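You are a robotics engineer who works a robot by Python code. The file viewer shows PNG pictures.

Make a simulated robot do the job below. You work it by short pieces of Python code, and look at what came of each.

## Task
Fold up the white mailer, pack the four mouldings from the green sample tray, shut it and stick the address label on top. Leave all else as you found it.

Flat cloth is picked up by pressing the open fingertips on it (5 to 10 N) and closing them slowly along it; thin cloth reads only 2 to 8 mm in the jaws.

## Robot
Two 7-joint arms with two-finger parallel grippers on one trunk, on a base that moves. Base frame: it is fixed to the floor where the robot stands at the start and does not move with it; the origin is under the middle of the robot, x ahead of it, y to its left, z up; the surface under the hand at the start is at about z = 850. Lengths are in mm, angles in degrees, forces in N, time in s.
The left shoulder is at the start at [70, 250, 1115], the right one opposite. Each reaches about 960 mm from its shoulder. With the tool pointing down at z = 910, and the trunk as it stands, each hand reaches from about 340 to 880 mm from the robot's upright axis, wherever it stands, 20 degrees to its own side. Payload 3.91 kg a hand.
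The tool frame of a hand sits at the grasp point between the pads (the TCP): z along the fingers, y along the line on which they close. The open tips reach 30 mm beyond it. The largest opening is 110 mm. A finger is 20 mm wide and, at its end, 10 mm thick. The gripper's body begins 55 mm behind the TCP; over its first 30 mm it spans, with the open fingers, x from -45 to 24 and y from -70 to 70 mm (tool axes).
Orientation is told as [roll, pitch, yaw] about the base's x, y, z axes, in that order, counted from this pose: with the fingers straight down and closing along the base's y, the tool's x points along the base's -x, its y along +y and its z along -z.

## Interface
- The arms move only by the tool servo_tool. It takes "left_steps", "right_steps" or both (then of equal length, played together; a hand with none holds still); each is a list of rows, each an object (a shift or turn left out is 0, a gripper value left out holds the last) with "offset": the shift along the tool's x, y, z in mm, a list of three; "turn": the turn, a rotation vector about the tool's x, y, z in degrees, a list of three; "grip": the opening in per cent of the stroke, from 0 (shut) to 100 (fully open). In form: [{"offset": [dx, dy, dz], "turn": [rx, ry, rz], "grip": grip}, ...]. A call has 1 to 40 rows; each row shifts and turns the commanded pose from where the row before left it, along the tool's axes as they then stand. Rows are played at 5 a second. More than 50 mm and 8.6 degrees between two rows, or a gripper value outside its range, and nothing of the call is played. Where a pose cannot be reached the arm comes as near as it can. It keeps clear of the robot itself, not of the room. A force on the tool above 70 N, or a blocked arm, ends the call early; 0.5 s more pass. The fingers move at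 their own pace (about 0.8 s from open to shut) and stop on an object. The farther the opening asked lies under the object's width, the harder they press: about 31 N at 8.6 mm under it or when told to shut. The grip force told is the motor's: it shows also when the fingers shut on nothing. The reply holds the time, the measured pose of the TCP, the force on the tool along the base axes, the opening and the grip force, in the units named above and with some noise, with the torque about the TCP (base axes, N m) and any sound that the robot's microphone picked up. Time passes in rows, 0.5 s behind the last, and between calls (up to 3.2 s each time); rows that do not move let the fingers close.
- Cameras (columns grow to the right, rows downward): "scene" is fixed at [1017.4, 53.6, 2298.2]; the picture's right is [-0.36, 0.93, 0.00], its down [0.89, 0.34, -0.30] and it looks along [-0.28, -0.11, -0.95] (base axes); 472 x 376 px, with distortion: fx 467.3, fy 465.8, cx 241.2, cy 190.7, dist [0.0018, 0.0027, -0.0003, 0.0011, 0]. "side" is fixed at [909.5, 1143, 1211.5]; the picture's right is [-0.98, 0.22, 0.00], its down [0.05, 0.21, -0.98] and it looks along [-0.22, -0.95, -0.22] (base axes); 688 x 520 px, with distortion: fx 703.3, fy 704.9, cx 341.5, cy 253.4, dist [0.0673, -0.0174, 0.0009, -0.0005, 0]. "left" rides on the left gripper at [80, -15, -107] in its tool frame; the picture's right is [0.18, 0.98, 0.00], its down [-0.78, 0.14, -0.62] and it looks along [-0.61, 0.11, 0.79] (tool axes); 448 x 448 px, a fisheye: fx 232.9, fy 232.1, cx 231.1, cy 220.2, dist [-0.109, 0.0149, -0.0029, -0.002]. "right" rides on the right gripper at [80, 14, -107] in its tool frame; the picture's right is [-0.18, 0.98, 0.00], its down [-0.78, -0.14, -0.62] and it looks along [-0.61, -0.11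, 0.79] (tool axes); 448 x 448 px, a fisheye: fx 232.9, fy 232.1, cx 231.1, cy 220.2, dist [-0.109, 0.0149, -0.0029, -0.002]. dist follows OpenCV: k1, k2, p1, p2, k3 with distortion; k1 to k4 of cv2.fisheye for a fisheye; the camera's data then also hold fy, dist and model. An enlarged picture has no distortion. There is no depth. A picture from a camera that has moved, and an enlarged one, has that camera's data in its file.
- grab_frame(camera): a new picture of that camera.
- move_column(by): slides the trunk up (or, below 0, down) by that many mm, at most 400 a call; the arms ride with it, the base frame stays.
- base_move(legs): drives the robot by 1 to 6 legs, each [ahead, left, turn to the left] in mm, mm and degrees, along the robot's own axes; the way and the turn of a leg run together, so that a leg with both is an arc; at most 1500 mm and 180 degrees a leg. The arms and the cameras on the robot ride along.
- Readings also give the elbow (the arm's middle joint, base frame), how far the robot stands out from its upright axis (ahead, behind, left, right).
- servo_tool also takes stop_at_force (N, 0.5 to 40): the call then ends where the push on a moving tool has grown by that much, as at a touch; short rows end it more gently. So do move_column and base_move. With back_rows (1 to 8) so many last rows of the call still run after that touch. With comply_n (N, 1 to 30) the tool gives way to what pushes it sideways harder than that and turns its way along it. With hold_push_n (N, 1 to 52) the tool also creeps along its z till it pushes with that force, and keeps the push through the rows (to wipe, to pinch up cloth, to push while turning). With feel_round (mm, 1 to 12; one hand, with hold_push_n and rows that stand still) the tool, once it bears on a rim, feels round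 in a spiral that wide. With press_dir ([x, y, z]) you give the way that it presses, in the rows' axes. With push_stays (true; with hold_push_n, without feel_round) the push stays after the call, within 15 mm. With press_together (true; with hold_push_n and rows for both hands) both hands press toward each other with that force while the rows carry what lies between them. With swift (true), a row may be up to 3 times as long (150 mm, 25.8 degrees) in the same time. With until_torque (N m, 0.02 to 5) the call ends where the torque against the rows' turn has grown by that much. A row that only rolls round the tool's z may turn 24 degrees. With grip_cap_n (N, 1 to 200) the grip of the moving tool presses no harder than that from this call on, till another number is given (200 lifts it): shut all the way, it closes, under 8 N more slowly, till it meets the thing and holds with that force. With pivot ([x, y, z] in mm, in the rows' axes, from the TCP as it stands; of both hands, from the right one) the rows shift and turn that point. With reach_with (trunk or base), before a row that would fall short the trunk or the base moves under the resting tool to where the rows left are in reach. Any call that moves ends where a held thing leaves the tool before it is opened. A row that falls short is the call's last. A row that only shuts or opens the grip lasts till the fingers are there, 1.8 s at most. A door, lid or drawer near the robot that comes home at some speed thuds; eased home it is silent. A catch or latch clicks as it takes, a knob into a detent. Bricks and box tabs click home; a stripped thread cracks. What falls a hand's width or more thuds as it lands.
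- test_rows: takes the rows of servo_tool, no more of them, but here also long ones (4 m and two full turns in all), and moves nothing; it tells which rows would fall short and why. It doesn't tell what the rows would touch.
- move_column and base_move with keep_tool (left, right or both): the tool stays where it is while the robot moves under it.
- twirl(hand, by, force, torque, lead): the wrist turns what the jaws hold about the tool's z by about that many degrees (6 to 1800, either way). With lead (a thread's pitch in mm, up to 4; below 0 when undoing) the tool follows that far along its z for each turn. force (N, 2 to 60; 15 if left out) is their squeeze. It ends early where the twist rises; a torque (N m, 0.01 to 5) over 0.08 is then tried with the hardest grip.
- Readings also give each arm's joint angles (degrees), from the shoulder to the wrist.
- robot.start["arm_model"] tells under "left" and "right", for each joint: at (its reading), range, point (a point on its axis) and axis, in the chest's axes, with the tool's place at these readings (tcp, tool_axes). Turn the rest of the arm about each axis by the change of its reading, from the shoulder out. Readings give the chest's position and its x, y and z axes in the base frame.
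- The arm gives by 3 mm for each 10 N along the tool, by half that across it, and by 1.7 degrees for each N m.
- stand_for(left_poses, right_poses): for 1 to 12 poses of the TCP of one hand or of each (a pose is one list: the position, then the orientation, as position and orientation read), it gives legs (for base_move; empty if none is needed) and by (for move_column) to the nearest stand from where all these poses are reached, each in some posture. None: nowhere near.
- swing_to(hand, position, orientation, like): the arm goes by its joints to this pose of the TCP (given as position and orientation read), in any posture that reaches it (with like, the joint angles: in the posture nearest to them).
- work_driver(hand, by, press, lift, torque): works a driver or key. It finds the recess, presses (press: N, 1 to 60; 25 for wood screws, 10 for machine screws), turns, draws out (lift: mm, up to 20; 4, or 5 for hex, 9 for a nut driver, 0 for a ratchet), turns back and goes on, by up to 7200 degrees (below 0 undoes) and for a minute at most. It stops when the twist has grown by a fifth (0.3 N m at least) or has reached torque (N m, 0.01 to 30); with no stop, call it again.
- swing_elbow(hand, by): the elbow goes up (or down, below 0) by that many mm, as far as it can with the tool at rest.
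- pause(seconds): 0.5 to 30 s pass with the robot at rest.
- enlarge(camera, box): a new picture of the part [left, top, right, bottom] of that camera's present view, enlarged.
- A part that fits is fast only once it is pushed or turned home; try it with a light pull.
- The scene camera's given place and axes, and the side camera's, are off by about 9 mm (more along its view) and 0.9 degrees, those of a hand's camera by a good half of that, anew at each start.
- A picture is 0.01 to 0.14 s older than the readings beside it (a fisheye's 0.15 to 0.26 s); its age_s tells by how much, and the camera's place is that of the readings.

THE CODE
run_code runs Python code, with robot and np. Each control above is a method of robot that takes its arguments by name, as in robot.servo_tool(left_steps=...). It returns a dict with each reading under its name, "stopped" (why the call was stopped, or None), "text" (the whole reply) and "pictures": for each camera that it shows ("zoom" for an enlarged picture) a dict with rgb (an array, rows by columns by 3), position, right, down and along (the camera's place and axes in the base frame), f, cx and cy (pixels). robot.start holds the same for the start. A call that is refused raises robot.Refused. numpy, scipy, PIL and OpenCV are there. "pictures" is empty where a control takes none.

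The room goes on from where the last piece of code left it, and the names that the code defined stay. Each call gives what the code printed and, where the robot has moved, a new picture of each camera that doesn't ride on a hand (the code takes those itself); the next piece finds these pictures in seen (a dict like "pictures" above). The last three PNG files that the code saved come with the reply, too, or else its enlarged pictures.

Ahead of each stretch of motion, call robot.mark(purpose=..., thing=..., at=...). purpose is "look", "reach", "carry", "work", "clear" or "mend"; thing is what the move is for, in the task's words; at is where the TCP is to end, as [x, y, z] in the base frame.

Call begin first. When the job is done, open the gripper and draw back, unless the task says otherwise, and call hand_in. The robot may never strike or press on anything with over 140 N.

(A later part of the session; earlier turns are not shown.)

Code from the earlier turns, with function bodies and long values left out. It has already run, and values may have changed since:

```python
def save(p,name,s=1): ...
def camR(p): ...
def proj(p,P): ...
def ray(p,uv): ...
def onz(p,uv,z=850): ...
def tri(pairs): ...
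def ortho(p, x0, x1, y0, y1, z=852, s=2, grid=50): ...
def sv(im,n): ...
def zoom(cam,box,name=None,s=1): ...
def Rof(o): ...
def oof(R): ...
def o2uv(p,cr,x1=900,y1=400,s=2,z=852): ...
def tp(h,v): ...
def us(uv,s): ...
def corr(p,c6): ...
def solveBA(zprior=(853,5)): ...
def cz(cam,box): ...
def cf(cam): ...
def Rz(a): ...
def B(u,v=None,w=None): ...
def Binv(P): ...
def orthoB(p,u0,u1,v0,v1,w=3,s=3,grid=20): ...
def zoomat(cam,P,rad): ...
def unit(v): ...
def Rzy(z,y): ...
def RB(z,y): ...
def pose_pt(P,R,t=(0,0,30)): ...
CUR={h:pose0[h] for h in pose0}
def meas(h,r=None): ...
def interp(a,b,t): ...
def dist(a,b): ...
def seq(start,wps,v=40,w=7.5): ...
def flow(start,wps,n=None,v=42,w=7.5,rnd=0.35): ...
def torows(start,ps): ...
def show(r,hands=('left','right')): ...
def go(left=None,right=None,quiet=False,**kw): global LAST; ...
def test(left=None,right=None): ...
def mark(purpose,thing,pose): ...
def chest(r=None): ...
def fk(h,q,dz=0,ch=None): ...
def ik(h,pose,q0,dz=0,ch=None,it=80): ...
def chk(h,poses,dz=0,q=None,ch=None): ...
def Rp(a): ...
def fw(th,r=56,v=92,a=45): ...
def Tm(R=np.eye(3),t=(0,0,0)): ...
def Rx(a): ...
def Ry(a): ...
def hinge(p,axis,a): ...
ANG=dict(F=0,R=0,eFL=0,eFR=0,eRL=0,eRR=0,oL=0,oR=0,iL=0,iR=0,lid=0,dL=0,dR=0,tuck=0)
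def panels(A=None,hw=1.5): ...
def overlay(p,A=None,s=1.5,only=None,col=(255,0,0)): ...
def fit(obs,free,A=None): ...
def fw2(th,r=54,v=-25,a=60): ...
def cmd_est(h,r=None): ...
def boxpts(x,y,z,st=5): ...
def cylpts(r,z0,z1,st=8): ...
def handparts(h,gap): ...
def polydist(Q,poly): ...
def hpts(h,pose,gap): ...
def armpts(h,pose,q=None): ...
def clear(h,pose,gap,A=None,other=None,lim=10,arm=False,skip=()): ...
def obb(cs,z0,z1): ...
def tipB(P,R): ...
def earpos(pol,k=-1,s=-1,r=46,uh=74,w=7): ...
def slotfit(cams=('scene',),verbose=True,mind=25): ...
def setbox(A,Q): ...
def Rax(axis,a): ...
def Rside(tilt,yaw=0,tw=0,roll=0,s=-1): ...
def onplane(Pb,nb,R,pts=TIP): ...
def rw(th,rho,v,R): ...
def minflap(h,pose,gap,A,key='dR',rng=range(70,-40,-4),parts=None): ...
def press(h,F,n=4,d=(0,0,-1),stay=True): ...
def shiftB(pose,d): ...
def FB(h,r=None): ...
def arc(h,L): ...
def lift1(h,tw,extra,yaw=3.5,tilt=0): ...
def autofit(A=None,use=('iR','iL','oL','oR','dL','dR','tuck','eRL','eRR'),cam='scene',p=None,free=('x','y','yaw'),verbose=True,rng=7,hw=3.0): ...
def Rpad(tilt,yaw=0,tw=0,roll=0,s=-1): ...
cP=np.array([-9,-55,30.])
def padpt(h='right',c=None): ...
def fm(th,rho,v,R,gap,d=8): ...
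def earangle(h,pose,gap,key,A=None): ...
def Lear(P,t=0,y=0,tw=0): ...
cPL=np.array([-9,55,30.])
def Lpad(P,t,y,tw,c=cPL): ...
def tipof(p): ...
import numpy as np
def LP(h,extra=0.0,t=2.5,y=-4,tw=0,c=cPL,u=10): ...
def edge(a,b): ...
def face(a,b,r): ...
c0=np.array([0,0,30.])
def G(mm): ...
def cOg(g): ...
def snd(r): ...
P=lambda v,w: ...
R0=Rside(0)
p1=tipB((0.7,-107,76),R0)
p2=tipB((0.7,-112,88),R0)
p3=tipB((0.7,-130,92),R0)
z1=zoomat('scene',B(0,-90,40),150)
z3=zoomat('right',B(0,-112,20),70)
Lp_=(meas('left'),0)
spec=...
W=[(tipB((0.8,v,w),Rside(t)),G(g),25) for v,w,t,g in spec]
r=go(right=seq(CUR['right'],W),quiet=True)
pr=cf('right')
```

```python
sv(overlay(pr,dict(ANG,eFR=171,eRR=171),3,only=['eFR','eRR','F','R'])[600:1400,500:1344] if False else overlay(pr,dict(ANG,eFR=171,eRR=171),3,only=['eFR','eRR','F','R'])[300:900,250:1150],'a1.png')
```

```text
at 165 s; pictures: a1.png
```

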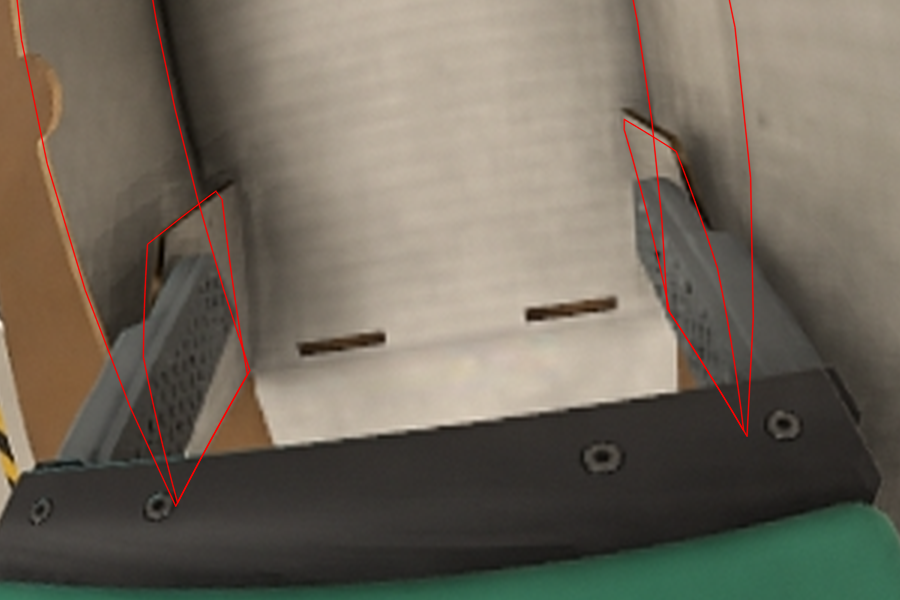

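```python
def Qpad(P,t,y,tw,c): return pose_pt(P,Rpad(t,y,tw,0,s=-1),c)
print(Rpad(30,0,0,0,s=-1), Rpad(0,4,0,0,s=-1), Rpad(0,0,-30,0,s=-1))
cAr=np.array([-9.5,-55,28.]); cBr=np.array([9.5,-55,17.]); cTr=np.array([9.5,-55,29.])
A0=dict(ANG,eFR=90,eRR=90)
chkp=[('start',Qpad((10,-275,5),2.5,4,0,cP),A0),('tw',Qpad((10.5,-263,23),2.5,4,-30,cAr),dict(A0,oR=4,iR=10)),('yaw',Qpad((-11.4,-263,24),3.5,-4,-30,cBr),dict(A0,oR=4,iR=10))]
for (a,b),t in zip([(6,25),(8,35),(10,45),(12,55),(15,65),(18,75)],[6,9,12,14,14,14]):
    v,w=edge(a,b); chkp.append((str(b),Qpad((-11,-(v-2.2),w-1),t,-4,-30,cBr),dict(A0,oR=a,iR=b-a)))
for (a,b),t in zip([(22,86),(27,97),(33,108),(41,120),(50,130)],[14,15,16,18,20]):
    v,w=face(a,b,62); chkp.append((str(b),Qpad((-4.3,-(v-1.5),w),t,-4,-30,cTr),dict(A0,oR=a,iR=b-a)))
for n,p,A in chkp: print(n,clear('right',p,110,A,other=Lp_,lim=16))
chk('right',[c[1] for c in chkp[:3]]+[chkp[5][1],chkp[8][1],chkp[-1][1]])
```

```text
[[-1.    0.    0.  ]
 [ 0.    0.87  0.5 ]
 [ 0.    0.5  -0.87]] [[-1.   -0.07  0.  ]
 [-0.07  1.    0.  ]
 [ 0.    0.   -1.  ]] [[-0.87  0.    0.5 ]
 [ 0.    1.   -0.  ]
 [-0.5   0.   -0.87]]
start f+~table -840; f-~table -845; body~table -760; wrist~table -706; cam~table -713
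tw f+~table -833; f-~table -839; body~table -772; wrist~table -729; cam~table -770
yaw f+~table -831; f-~table -838; body~table -771; wrist~table -727; cam~table -769
25 f+~table -810; f-~table -823; body~table -756; wrist~table -710; cam~table -751
35 f+~table -790; f-~table -809; body~table -742; wrist~table -694; cam~table -735
45 f+~table -772; f-~table -797; body~table -730; wrist~table -680; cam~table -719
55 f+~table -757; f-~table -786; body~table -719; wrist~table -668; cam~table -707
65 f+~table -746; f-~table -775; body~table -709; wrist~table -657; cam~table -696
75 f+~table -738; f-~table -767; body~table -700; wrist~table -649; cam~table -688
86 f+~table -732; f-~table -761; body~table -694; wrist~table -643; cam~table -682
97 f+~table -723; f-~table -754; body~table -688; wrist~table -637; cam~table -675
108 f+~table -717; f-~table -750; body~table -684; wrist~table -632; cam~table -669
120 f+~table -709; f-~table -746; body~table -681; wrist~table -628; cam~table -664
130 f+~table -703; f-~table -744; body~table -679; wrist~table -625; cam~table -661
[  -5.    2.  -54.    7. -109.   -3. -171.] err 257 31 margin 1 elbowB [-474. -343.  -35.] wristB [-487. -336. -405.]
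[   3.   12.  -78.   18. -107.  -24. -171.] err 414 9 margin 1 elbowB [-431. -409.  -29.] wristB [-394. -394. -397.]
[  -1.    9.  -84.   18. -104.  -41. -172.] err 395 17 margin 0 elbowB [-458. -385.  -33.] wristB [-452. -345. -401.]
[  -5.    8.  -87.   18. -104.  -46. -172.] err 317 14 margin 0 elbowB [-487. -376.  -32.] wristB [-514. -329. -399.]
[  -7.    6.  -88.   18. -102.  -47. -172.] err 274 12 margin 0 elbowB [-501. -362.  -32.] wristB [-542. -301. -395.]
[  -8.    2.  -90.   18. -102.  -48. -172.] err 250 11 margin 0 elbowB [-508. -336.  -32.] wristB [-557. -251. -389.]
at 165 s; pictures: none, as the robot has not moved
```

```python
def Qpad(P,t,y,tw,c): return pose_pt(B(*P),Rpad(t,y,tw,0,s=-1),c)
print(Lpad((10,275,5),2.5,-4,0)[0],pose_pt(B(10,275,5),Rpad(2.5,-4,0,0,s=1),cPL)[0])
chkp=[('start',Qpad((10,-275,5),2.5,4,0,cP),A0),('tw',Qpad((10.5,-263,23),2.5,4,-30,cAr),dict(A0,oR=4,iR=10)),('yaw',Qpad((-11.4,-263,24),3.5,-4,-30,cBr),dict(A0,oR=4,iR=10))]
for (a,b),t in zip([(6,25),(8,35),(10,45),(12,55),(15,65),(18,75)],[6,9,12,14,14,14]):
    v,w=edge(a,b); chkp.append((str(b),Qpad((-11,-(v-2.2),w-1),t,-4,-30,cBr),dict(A0,oR=a,iR=b-a)))
for (a,b),t in zip([(22,86),(27,97),(33,108),(41,120),(50,130)],[14,15,16,18,20]):
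    v,w=face(a,b,62); chkp.append((str(b),Qpad((-4.3,-(v-1.5),w),t,-4,-30,cTr),dict(A0,oR=a,iR=b-a)))
for n,p,A in chkp: print(n,clear('right',p,110,A,other=Lp_,lim=16))
chk('right',[c[1] for c in chkp[:3]]+[chkp[5][1],chkp[8][1],chkp[-1][1]])
```

```text
[608.23 314.33 887.17] [608.23 314.33 887.17]
start f+~oR 7; f+~table 10; f-~iR 6; f-~table 5; f-~disp 22
tw f+~oR 10; f-~iR -1; f-~table 11; f-~disp 22; body~disp 30
yaw f+~oR 13; f-~iR -1; f-~table 12; f-~disp 27
25 f-~iR -1
35 f-~iR -1
45 f-~iR -1
55 f-~iR -1
65 f-~iR -1
75 f-~iR -1
86 f-~iR -1
97 f-~iR -1
108 f-~iR -1
120 f-~iR -1
130 f-~iR -1
[  82.   37. -101.  108. -100.   74. -111.] err 0 0 margin 36 elbowB [-127. -568.  316.] wristB [  -2. -230.  227.]
[  78.   40. -104.  124. -141.   74.  -88.] err 0 0 margin 20 elbowB [-143. -583.  294.] wristB [-110. -224.  209.]
[  80.   38. -106.  123. -140.   76.  -79.] err 0 0 margin 21 elbowB [-130. -570.  305.] wristB [-103. -213.  211.]
[  82.   40. -100.  126. -136.   73.  -78.] err 0 0 margin 18 elbowB [-139. -584.  317.] wristB [-105. -220.  258.]
[  87.   35. -100.  126. -132.   74.  -74.] err 0 0 margin 18 elbowB [-116. -556.  344.] wristB [-105. -190.  289.]
[  91.   26. -100.  122. -129.   71.  -65.] err 0 0 margin 22 elbowB [ -85. -497.  369.] wristB [-106. -131.  312.]
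at 165 s; pictures: none, as the robot has not moved
```

```python
pS=tipB((-0.4,-63,52),Rside(10))
r1=[(pS,G(107)),(pS,G(107)),(pS,G(90))]
def Rturn(f,t=0):
    # f=0: Rside, f=1: Rpad
    from scipy.spatial.transform import Rotation as Ro, Slerp
    return Slerp([0,1],Ro.from_matrix([Rside(t),Rpad(2.5,4,0,0,s=-1)]))(f).as_matrix()
W=[(tipB((0,-80,54),Rside(9)),G(50)),(tipB((-1,-112,58),Rside(6)),G(20)),(tipB((-6,-160,60),Rturn(0.2,3)),G(20)),(tipB((-8,-195,52),Rturn(0.5,3)),G(50)),(tipB((-3,-217,30),Rturn(0.85,3)),100),(Qpad((10,-275,6),2.5,4,0,cP),100)]
r2=flow(pS,W,v=30,w=8)
print(len(r2))
gp=90
for p,g in r2:
    print(np.round(tipof(p)),round(g),clear('right',p,max(g*1.1,0),A0,other=Lp_,lim=12,skip=('eFR','eRR')), '|', clear('right',p,g*1.1,A0,lim=6) if tipof(p)[1]<-125 else '')
print(test(right=r1+r2)['text'])
```

```text
16
[ -0. -73.  53.] 45  | 
[ -0. -95.  56.] 18  | 
[  -2. -120.   58.] 18  | 
[  -4. -139.   59.] 18  | 
[  -6. -156.   59.] 18  | 
[  -6. -168.   58.] 45  | 
[  -7. -178.   56.] 45  | 
[  -7. -187.   54.] 45  | 
[  -7. -195.   51.] 100  | 
[  -7. -201.   46.] 100  | 
[  -6. -206.   41.] 100  | 
[  -4. -211.   36.] 100  | 
[  -3. -216.   31.] 100  | 
[  -3. -219.   21.] 100  | 
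[  -3. -220.   12.] 100 f+~oR 12; f-~iR 9; f-~table 10; f-~disp 23 | 
[  -3. -221.    8.] 100 f+~oR 8; f+~table 11; f-~iR 7; f-~table 6; f-~disp 22 | f-~table 6
every row is in reach
every row is in reach
at 165 s; pictures: scene, side
```

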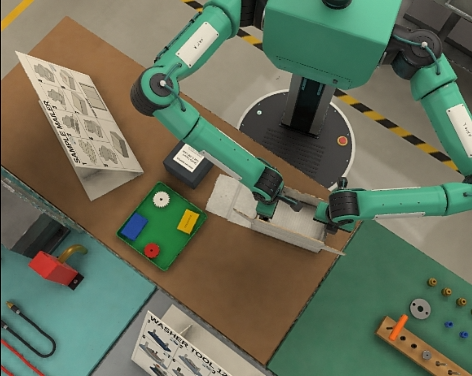

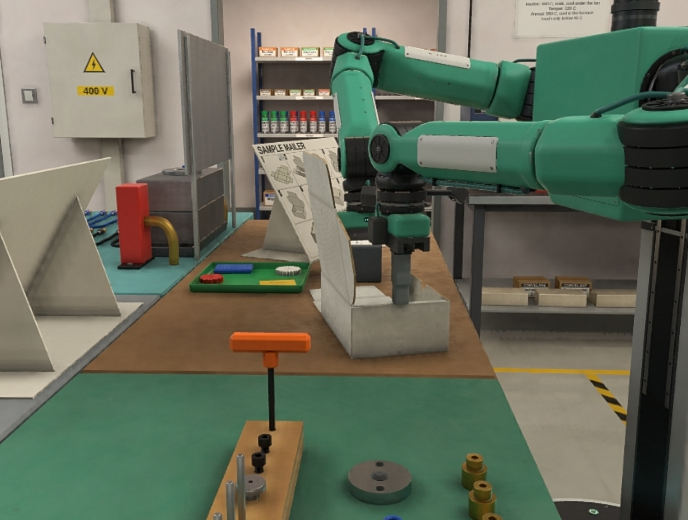

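```python
r2=[(p,G(84) if i<8 else 100) for i,(p,g) in enumerate(r2)]
bad=[(i,clear('right',p,g*1.1,A0,other=Lp_,lim=7,skip=('eFR','eRR'))) for i,(p,g) in enumerate(r2)]
print([b for b in bad if b[1]])
mark('work','mailer right ears',pS)
r=go(right=[(pS,G(107)),(pS,G(107))],quiet=True)
print(r['stopped'],FB('right'),r['right_finger_gap'],r['right_gripper_force'],snd(r))
if all(('table' in b[1] or not b[1]) for b in bad):
    mark('reach','mailer right side flap',r2[-1][0])
    r=go(right=r2+[r2[-1]],quiet=True)
    print(r['stopped'],FB('left'),FB('right'),padpt('right',cP),r['right_finger_gap'],snd(r))
    pr=cf('right'); sv(overlay(pr,A0,2,only=['eFR','eRR','F','R','oR','iR']),'a1.png')
    z3=zoomat('right',B(5,-268,3),50); sv(overlay(z3,A0,2,only=['iR']),'a2.png')
    z1=zoomat('scene',B(0,-110,40),110); sv(overlay(z1,A0,2,only=['eFR','eRR','F','R','oR']),'a3.png')
```

```text
[(15, 'f-~iR 7; f-~table 6')]
None [0.4 0.4 0.1] 106.8 0.1 []
None [-5.1  1.8 26.3] [0.6 0.4 0.6] [   9.82 -276.38    5.88] 109.7 []
at 170 s; pictures: scene, side, a1.png, a2.png, a3.png
```

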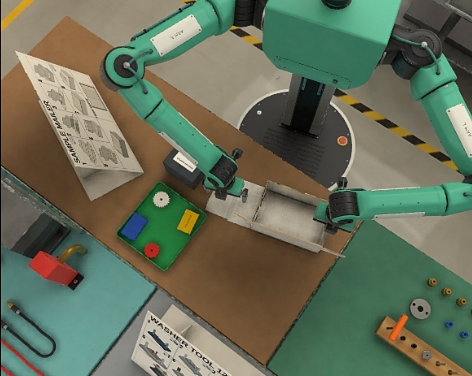

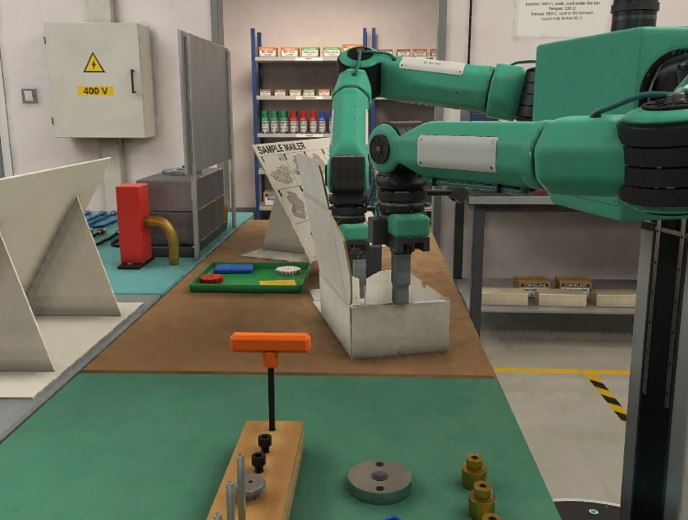

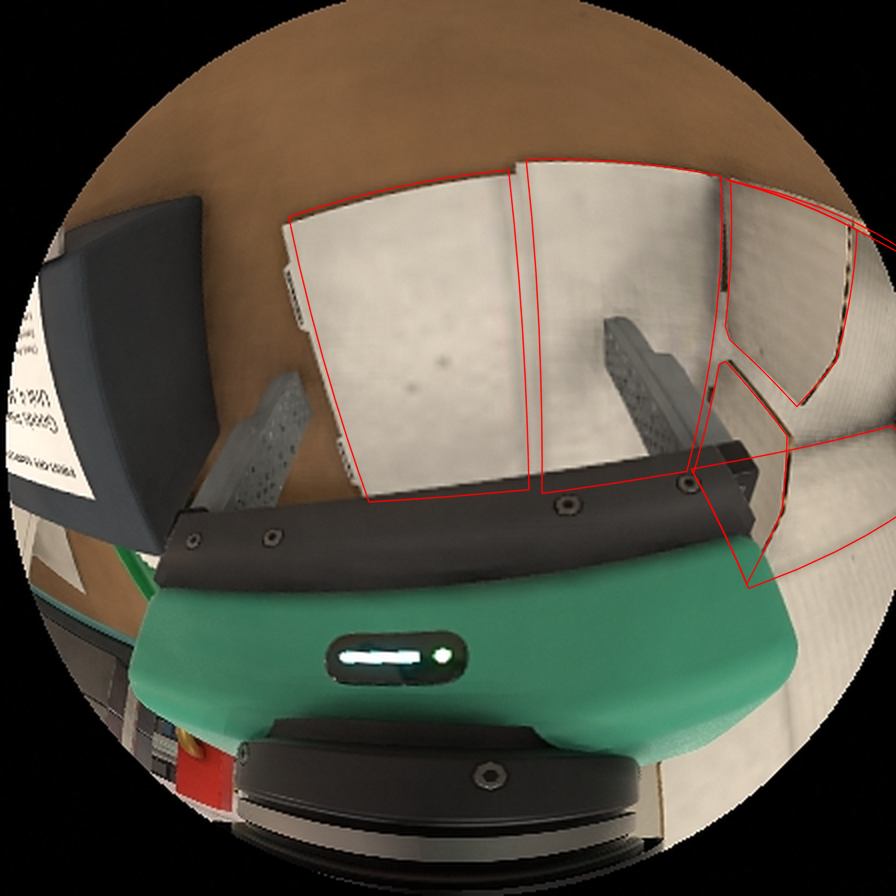

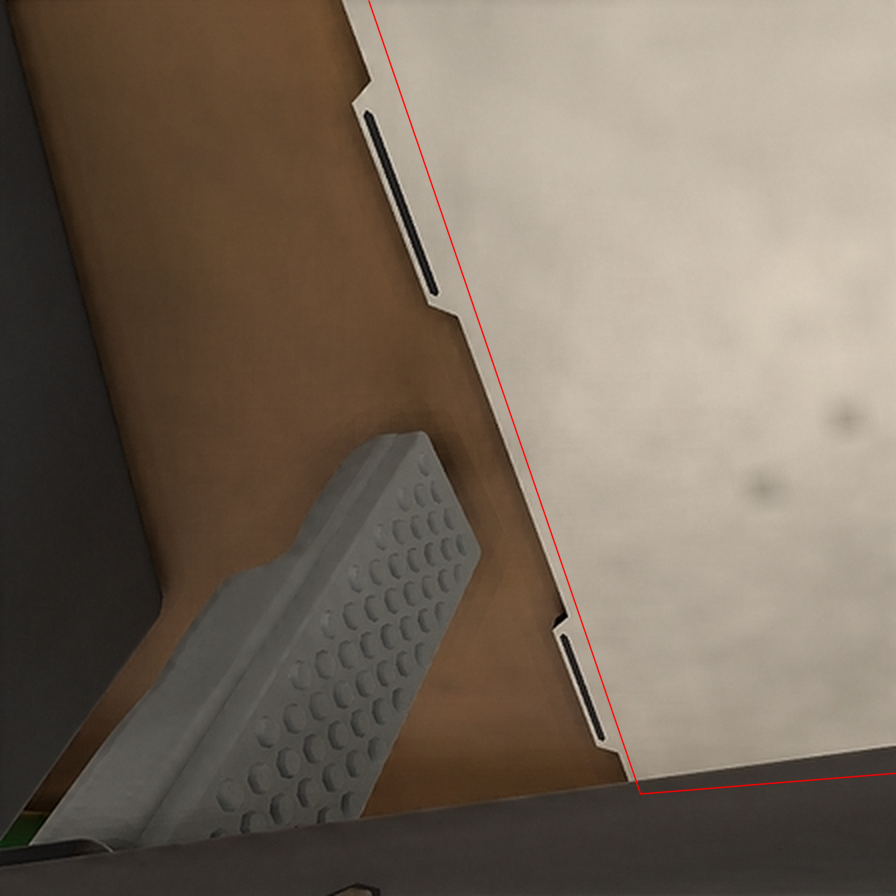

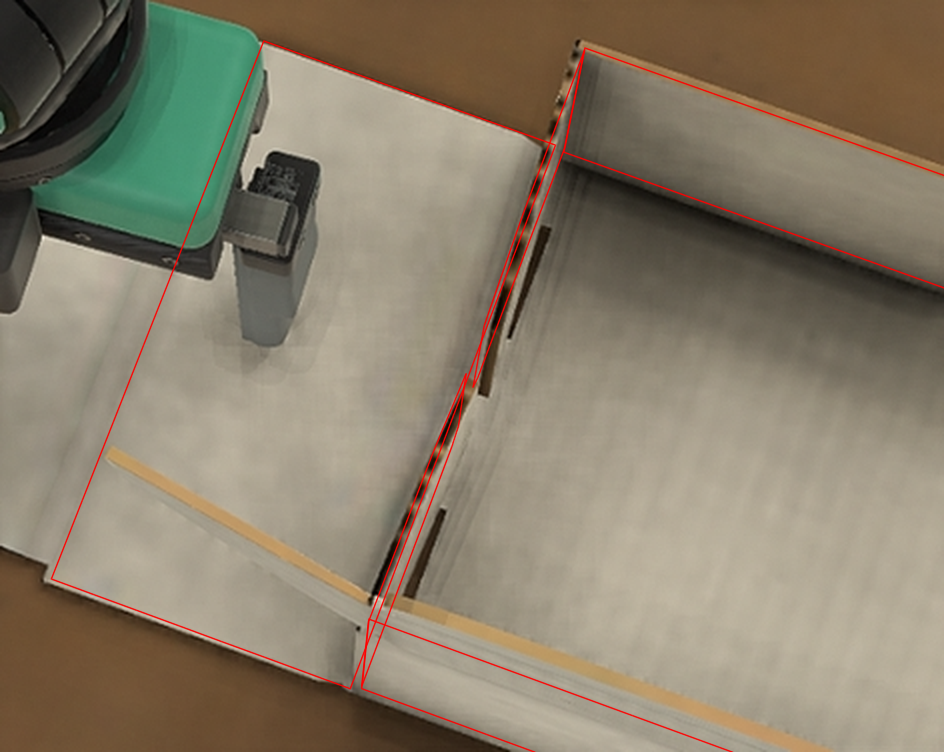

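```python
ANG.update(eFR=92,eRR=92,lid=-13); A0=dict(ANG)
p1=Qpad((10,-270.5,0.4),2.5,4,0,cP); p2=Qpad((10,-265.0,0.2),2.5,4,0,cP)
mark('reach','mailer right side flap',p2)
r=go(right=seq(CUR['right'],[(p1,100,6),(p2,100,2.8),(p2,100),(p2,100)]),quiet=True)
print(r['stopped'],FB('left'),FB('right'),padpt('right',cP))
z3=zoomat('right',B(5,-268,3),35); save(z3,'a2.png',2)
```

```text
None [-4.22  3.07 26.35] [-0.27 -7.04  2.68] [  12.05 -269.31    0.61]
at 171 s; pictures: scene, side, a2.png
```

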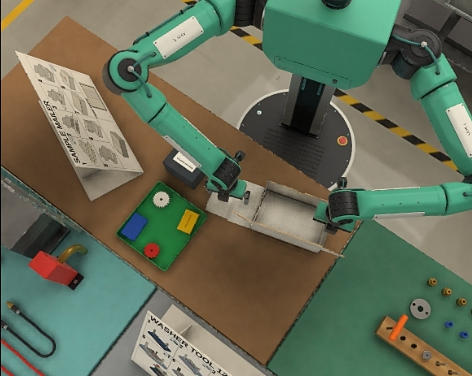

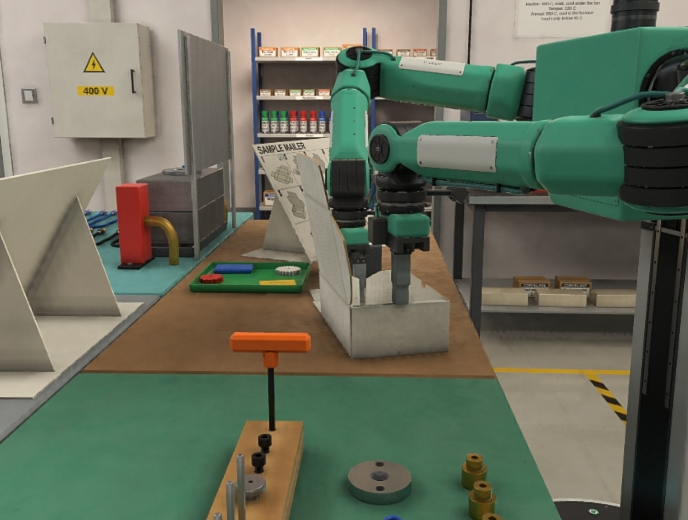

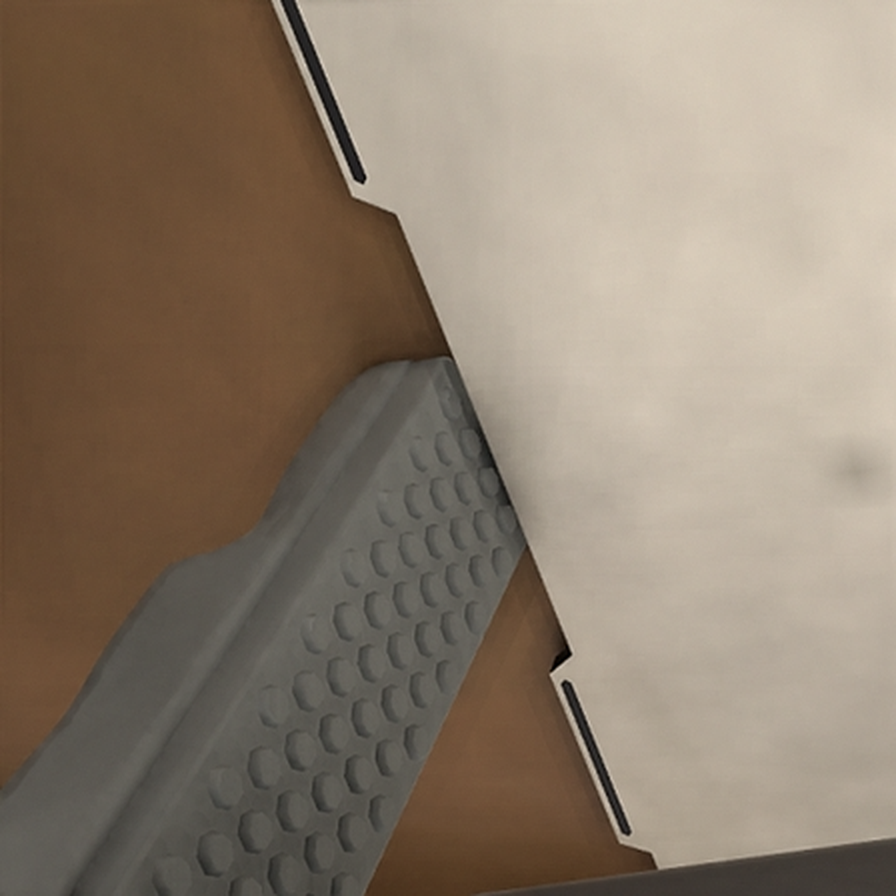

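```python
def QP(h,extra=0.0): return Qpad((10,-(265.0-arc(h,155)-extra),0.2+h),2.5,4,0,cP)
wps=[(QP(h,0.02*h),100,8) for h in (4,9,14,18)]
pe=wps[-1][0]
PA=Binv(pe[0]+pe[1]@cAr); print(PA)
for tw in (-6,-12,-18,-24,-30): wps.append((Qpad(PA,2.5,4,tw,cAr),100,30))
pe=wps[-1][0]; print('cB at',Binv(pe[0]+pe[1]@cBr))
print(clear('right',pe,110,dict(ANG,oR=3,iR=8),other=Lp_,lim=12))
rows=seq(CUR['right'],wps)
mark('work','mailer right side flap',pe)
r=go(right=rows,quiet=True)
print(r['stopped'],FB('right'),padpt('right',cAr),padpt('right',cBr))
z3=zoomat('right',B(0,-266,20),40); save(z3,'a2.png',2)
```

```text
[  10.5  -263.64   20.2 ]
cB at [ -11.4  -265.18   20.22]
f+~oR 8; f-~iR -1; f-~table 8; f-~disp 21
None [ 1.9 -4.9 -0.4] [  13.49 -268.29   20.21] [  -8.4  -269.88   20.12]
at 173 s; pictures: scene, side, a2.png
```

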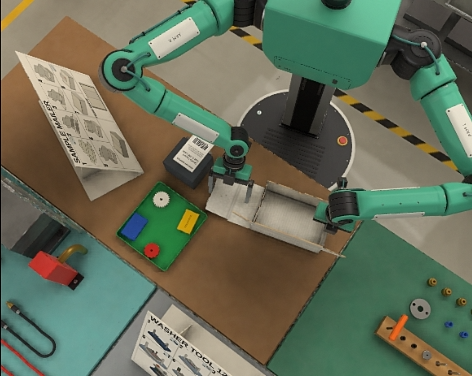

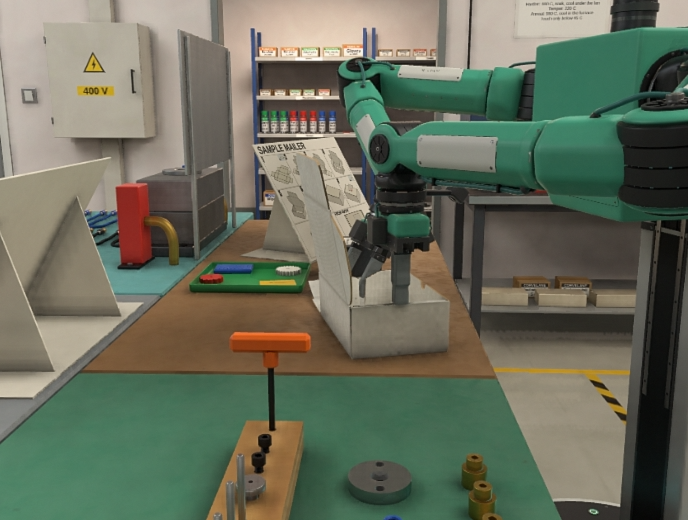

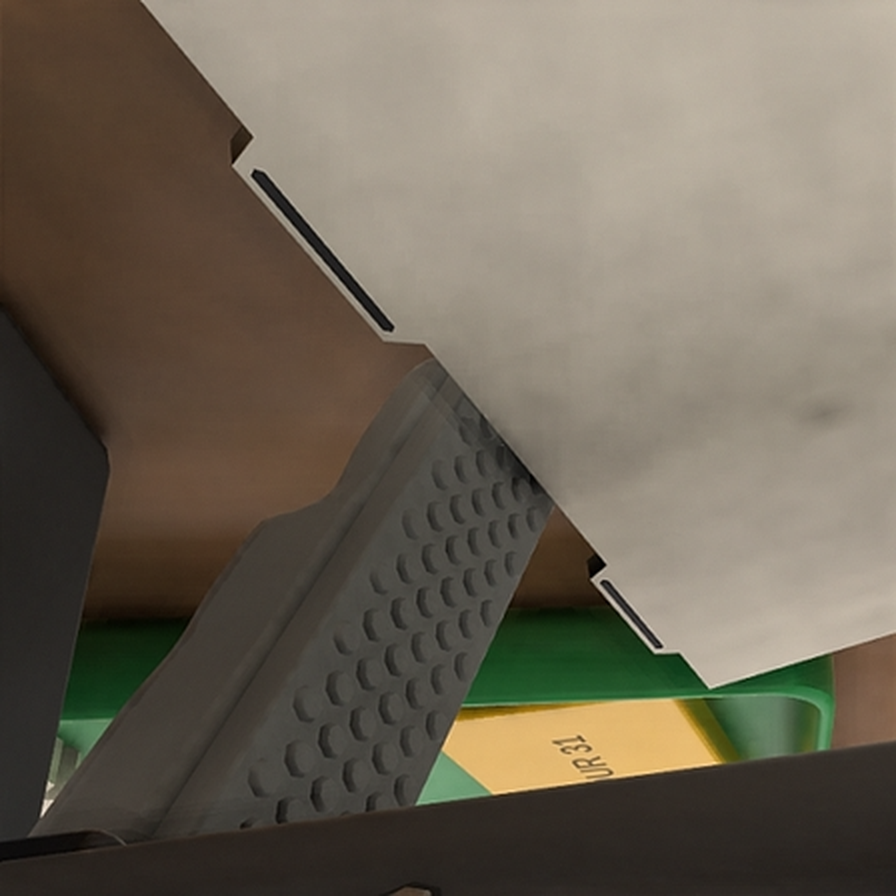

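```python
wps=[(Qpad(PA,2.5,0,-30,cAr),100,10)]
PBc=Binv(wps[0][0][0]+wps[0][0][1]@cBr); print(PBc)
wps.append((Qpad(PBc+np.array([0,0.4,0.5]),3.5,-4,-30,cBr),100,10))
for (a,b),t in zip([(4.5,18),(6,25),(8,35),(10,45),(12,55),(15,65),(18,75)],[4.5,6,9,12,14,14,14]):
    v,w=edge(a,b); wps.append((Qpad((-11,-(v-3.0),w-1),t,-4,-30,cBr),100,15))
pe=wps[-1][0]; PT=Binv(pe[0]+pe[1]@cTr); print(PT)
for (a,b),t in zip([(22,86),(27,97),(33,108),(41,120),(50,130)],[14,15,16,18,20]):
    v,w=face(a,b,62); wps.append((Qpad((PT[0],-(v-1.5),w),t,-4,-30,cTr),100,20))
rows=seq(CUR['right'],wps); print(len(rows))
mark('work','mailer right side flap',wps[-1][0])
r=go(right=rows,quiet=True)
print(r['stopped'],FB('left'),FB('right'),padpt('right',cTr),snd(r))
pr=cf('right'); A=dict(ANG,oR=48,iR=82); sv(overlay(pr,A,2,only=['F','R','oR','iR']),'a1.png')
z1=zoomat('scene',B(0,-110,40),130); sv(overlay(z1,A,2,only=['F','R','oR','iR']),'a3.png')
```

```text
[ -11.45 -263.64   20.22]
[  -4.84 -202.71   86.74]
19
None [-3.3  2.3 27.2] [-0.9 -2.6  0.5] [  -5.47 -124.2   110.16] []
at 177 s; pictures: scene, side, a1.png, a3.png
```

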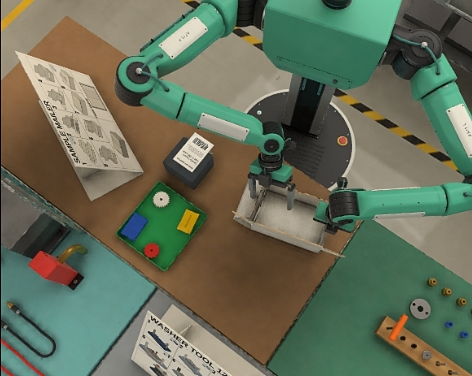

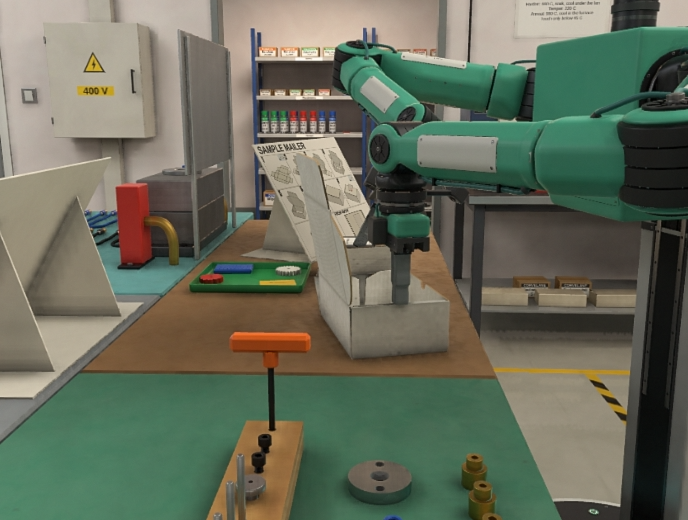

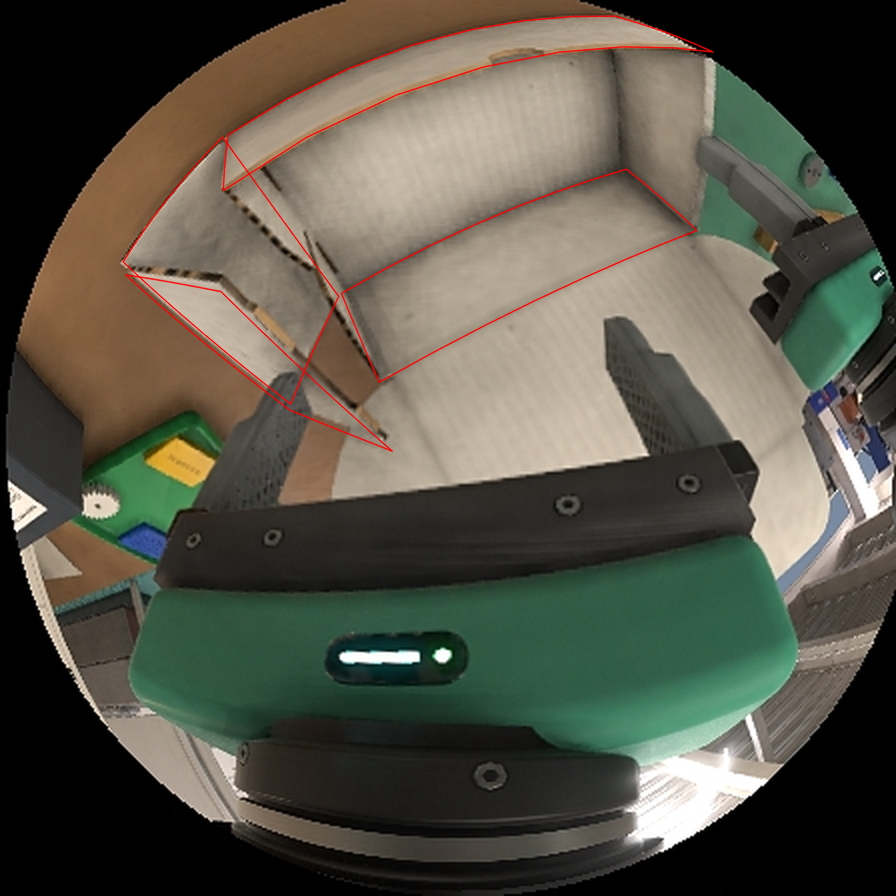

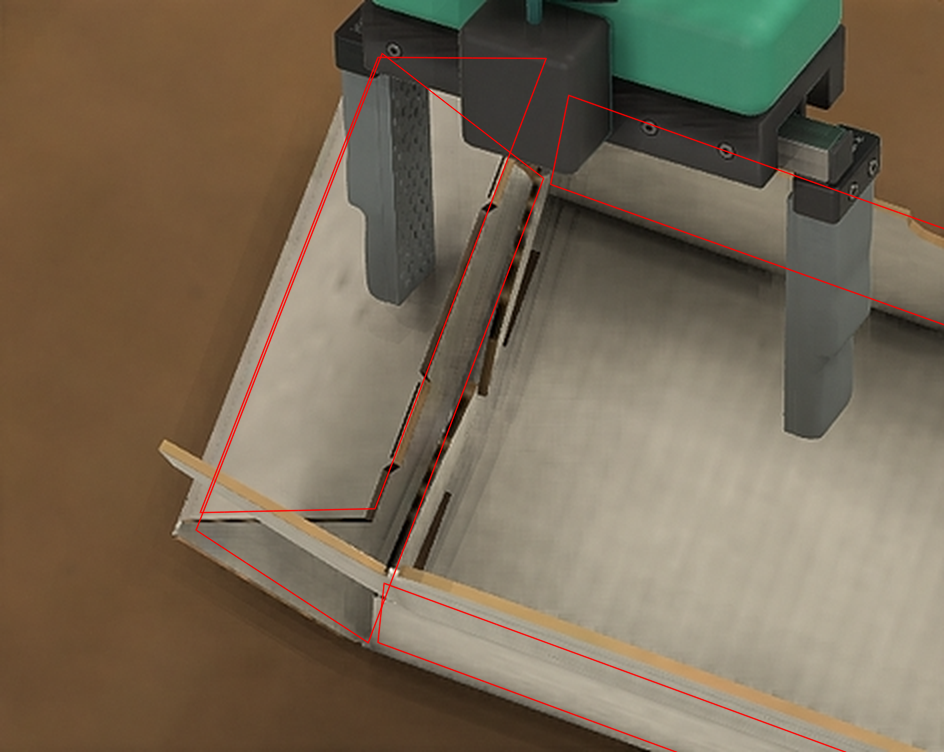

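```python
cIr=np.array([0,27.5,30.])
def cOr(g): return np.array([0,-g/2,30.])
W1=[(Qpad((-4,-172,108),24,-3,-26,cTr),100),(Qpad((-3,-235,92),28,-2,-20,cTr),100),(Qpad((0,-245,112),28,0,-15,c0),G(70)),(Qpad((2,-263,92),28,0,-12,c0),G(35))]
W2=[(Qpad((2,-v,w),t,0,-10,cIr),G(35)) for v,w,t in [(240,82,28),(227,63,28),(200,64,30),(180,73,33),(158,85,35),(130,95,35),(106,97,35)]]
for (p,g),(a,b) in zip(W1+W2,[(35,97),(17,54),(17,54),(17,54),(17,54),(18,60),(28,75),(40,85),(52,98),(68,118),(82,135)]):
    print(np.round(tipof(p)),clear('right',p,g*1.1,dict(ANG,oR=a,iR=b-a),other=Lp_,lim=20))
rowsA=flow(CUR['right'],W1,v=30); rowsB=flow(W1[-1][0],W2,v=20,rnd=0.25)
print(len(rowsA),len(rowsB),[round(x[1]) for x in rowsA]); print(test(right=rowsA+rowsB)['text'])
```

```text
[   8. -124.  133.] f-~iR -1
[   8. -188.  120.] f-~iR 3
[   0. -245.  112.] f-~disp 36
[   2. -263.   92.] f+~iR 15; f-~disp 28
[   2. -264.   69.] f+~iR 6; f-~disp 12; f-~label 30; body~disp 36; body~label 35
[   2. -251.   50.] f+~iR 9; f-~disp 13; f-~label 30; body~disp 17; body~label 16
[   2. -224.   50.] f+~iR 8; f-~disp 32; body~disp 14; body~label 24
[   2. -203.   58.] f+~iR 2; body~disp 23
[   2. -181.   69.] f+~oR 16; f+~iR -1
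[   2. -153.   79.] f+~oR 15; f+~iR -1
[   2. -129.   81.] f+~oR 15; f+~iR -1; f-~oR 18
9 11 [100, 100, 100, 100, 100, 64, 64, 32, 32]
every row is in reach
every row is in reach
at 177 s; pictures: scene, side
```

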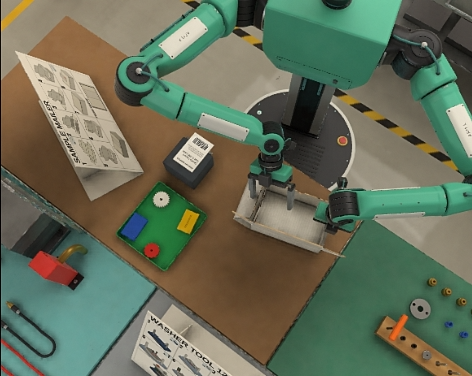

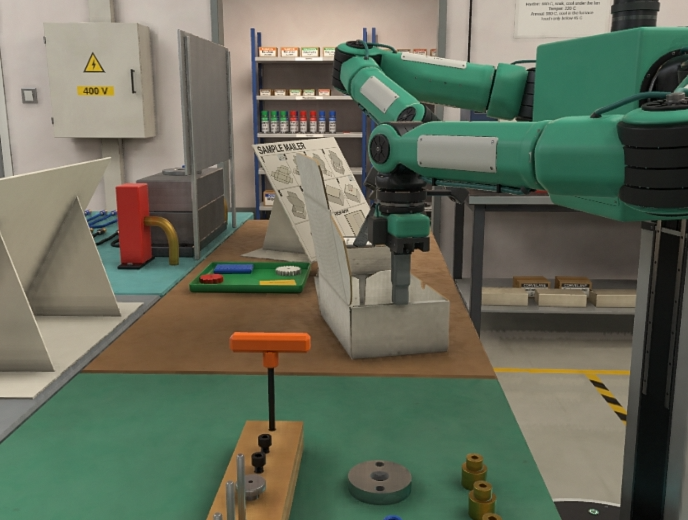

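```python
def cIg(g): return np.array([0,g/2+10,30.])
W1=[(Qpad((-4,-172,108),24,-3,-24,cTr),100),(Qpad((-2,-233,94),27,-2,-16,cTr),100),(Qpad((4,-240,116),27,0,-9,c0),G(65)),(Qpad((8,-241,103),27,0,-4,cIg(20)),G(20))]
rowsA=flow(CUR['right'],W1,v=30)
for p,g in rowsA: print(np.round(tipof(p)),round(g),clear('right',p,g*1.1,dict(ANG,oR=17,iR=37),other=Lp_,lim=14))
print(test(right=rowsA)['text'])
mark('reach','mailer right side flap',W1[-1][0])
r=go(right=rowsA,quiet=True)
print(r['stopped'],FB('right'),padpt('right',cIg(20)),r['right_finger_gap'])
A=dict(ANG,oR=17,iR=37)
pr=cf('right'); sv(overlay(pr,A,2,only=['F','R','oR','iR']),'a1.png')
z1=zoomat('scene',B(0,-180,40),130); sv(overlay(z1,A,2,only=['F','R','oR','iR']),'a3.png')
```

```text
[  7. -83. 133.] 100 
[   8. -103.  133.] 100 
[   8. -130.  131.] 100 
[   8. -157.  126.] 100 
[   9. -183.  121.] 100 f-~iR 4
[   7. -211.  118.] 59 
[   5. -238.  115.] 59 
[   7. -253.  101.] 18 
[   8. -259.   94.] 18 
every row is in reach
every row is in reach
None [ 0.5 -0.2  0. ] [   7.87 -243.26  104.5 ] 19.5
at 180 s; pictures: scene, side, a1.png, a3.png
```

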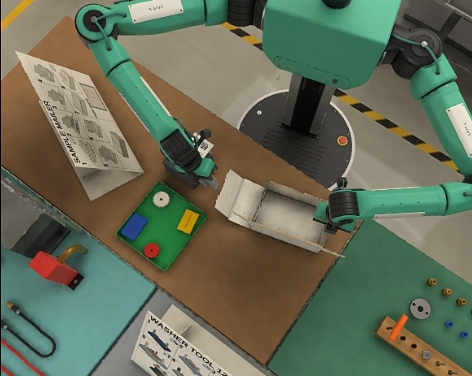

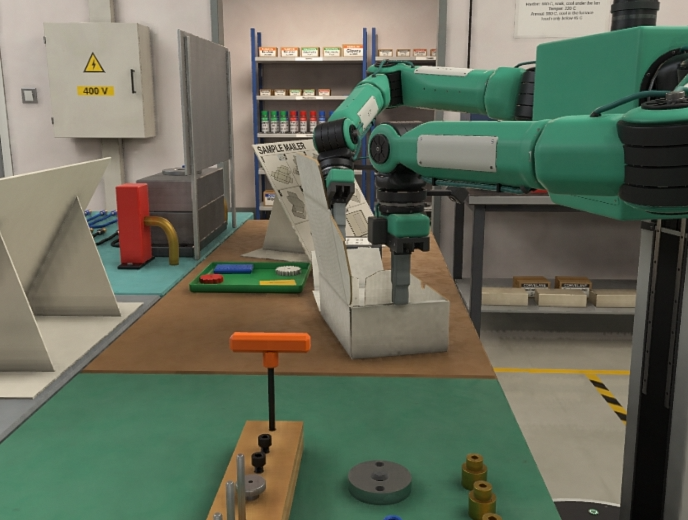

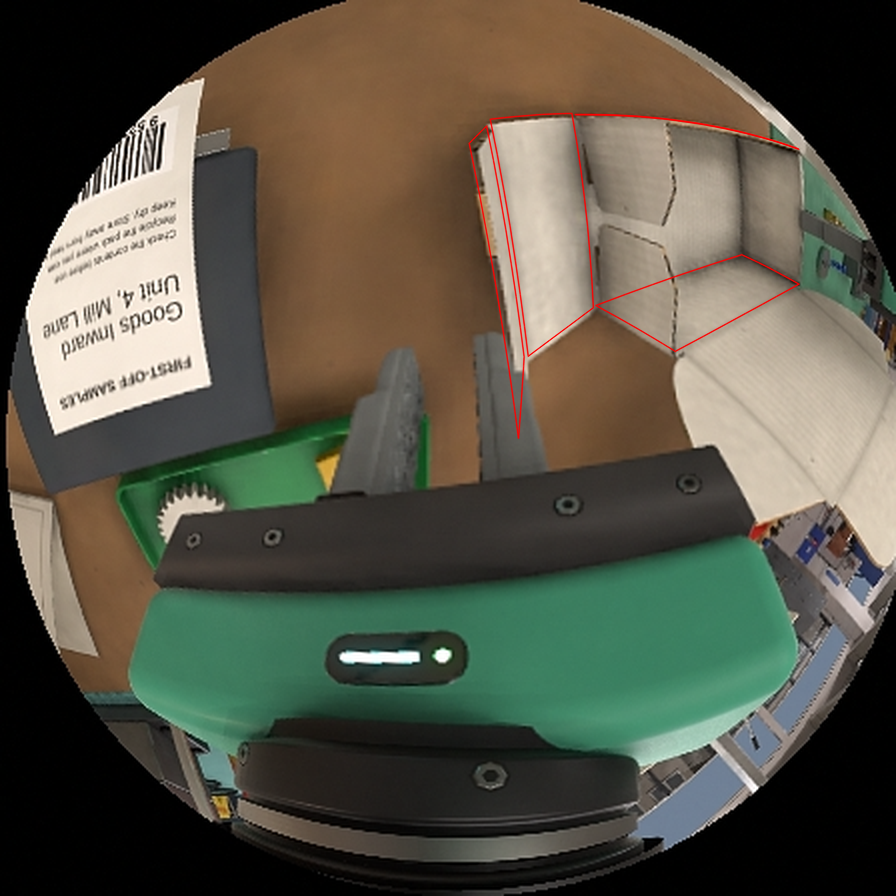

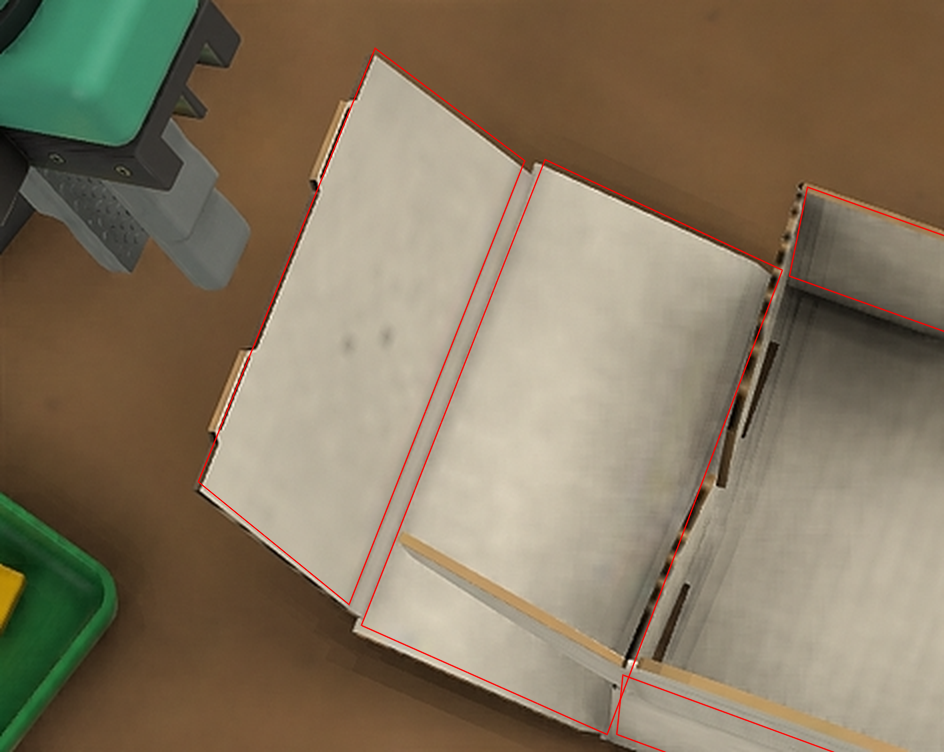

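```python
W2=[(Qpad((u,-v,w),t,0,tw,cIg(g)),G(g)) for u,v,w,t,tw,g in [(8,238,82,27,-4,20),(8,225,63,27,-4,20),(7,200,63,29,-4,20),(5,180,73,32,-4,20),(3,158,85,35,-4,27),(2,130,95,35,-4,35),(2,106,97,35,-4,40)]]
rowsB=flow(CUR['right'],W2,v=20,rnd=0.25)
spec=[(134,67,35,-4,55),(122,64,32,-4,55),(116.5,61,28,-3,55),(115.3,59,22,-2,55),(115.3,55,12,-1,55),(115.3,48,4,0,55)]
W3=[(Qpad((2,-v,w),t,0,tw,cOr(g)),G(g),10) for v,w,t,tw,g in spec]
rowsC=seq(W2[-1][0],W3,w=5)
for p,g in rowsB[:8]+rowsC[-3:]: print(np.round(tipof(p)),round(g),clear('right',p,g*1.1,dict(ANG,oR=17,iR=37),other=Lp_,lim=14,skip=('oR','iR','eFR','eRR')))
print(test(right=rowsB+rowsC)['text'])
mark('work','mailer right side wall',W2[-1][0])
r=go(right=rowsB,quiet=True)
print(r['stopped'],FB('right'),padpt('right',cIg(40)),r['right_finger_gap'])
A=dict(ANG,oR=82,iR=58)
pr=cf('right'); sv(overlay(pr,A,2,only=['F','R','oR','iR']),'a1.png')
z1=zoomat('scene',B(0,-110,60),120); sv(overlay(z1,A,2,only=['F','R','oR','iR']),'a3.png')
```

```text
[   8. -258.   87.] 18 
[   8. -255.   73.] 18 
[   8. -245.   57.] 18 body~label 28
[   7. -227.   54.] 18 body~disp 23
[   6. -207.   58.] 18 body~disp 28
[   4. -189.   66.] 25 
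[   3. -170.   74.] 32 
[   2. -152.   79.] 36 
[  2. -88.  61.] 50 
[  2. -88.  55.] 50 
[  2. -88.  50.] 50 
every row is in reach
every row is in reach
None [ 1.3 -1.   1.1] [   2.38 -107.48   98.45] 40.5
at 183 s; pictures: scene, side, a1.png, a3.png
```

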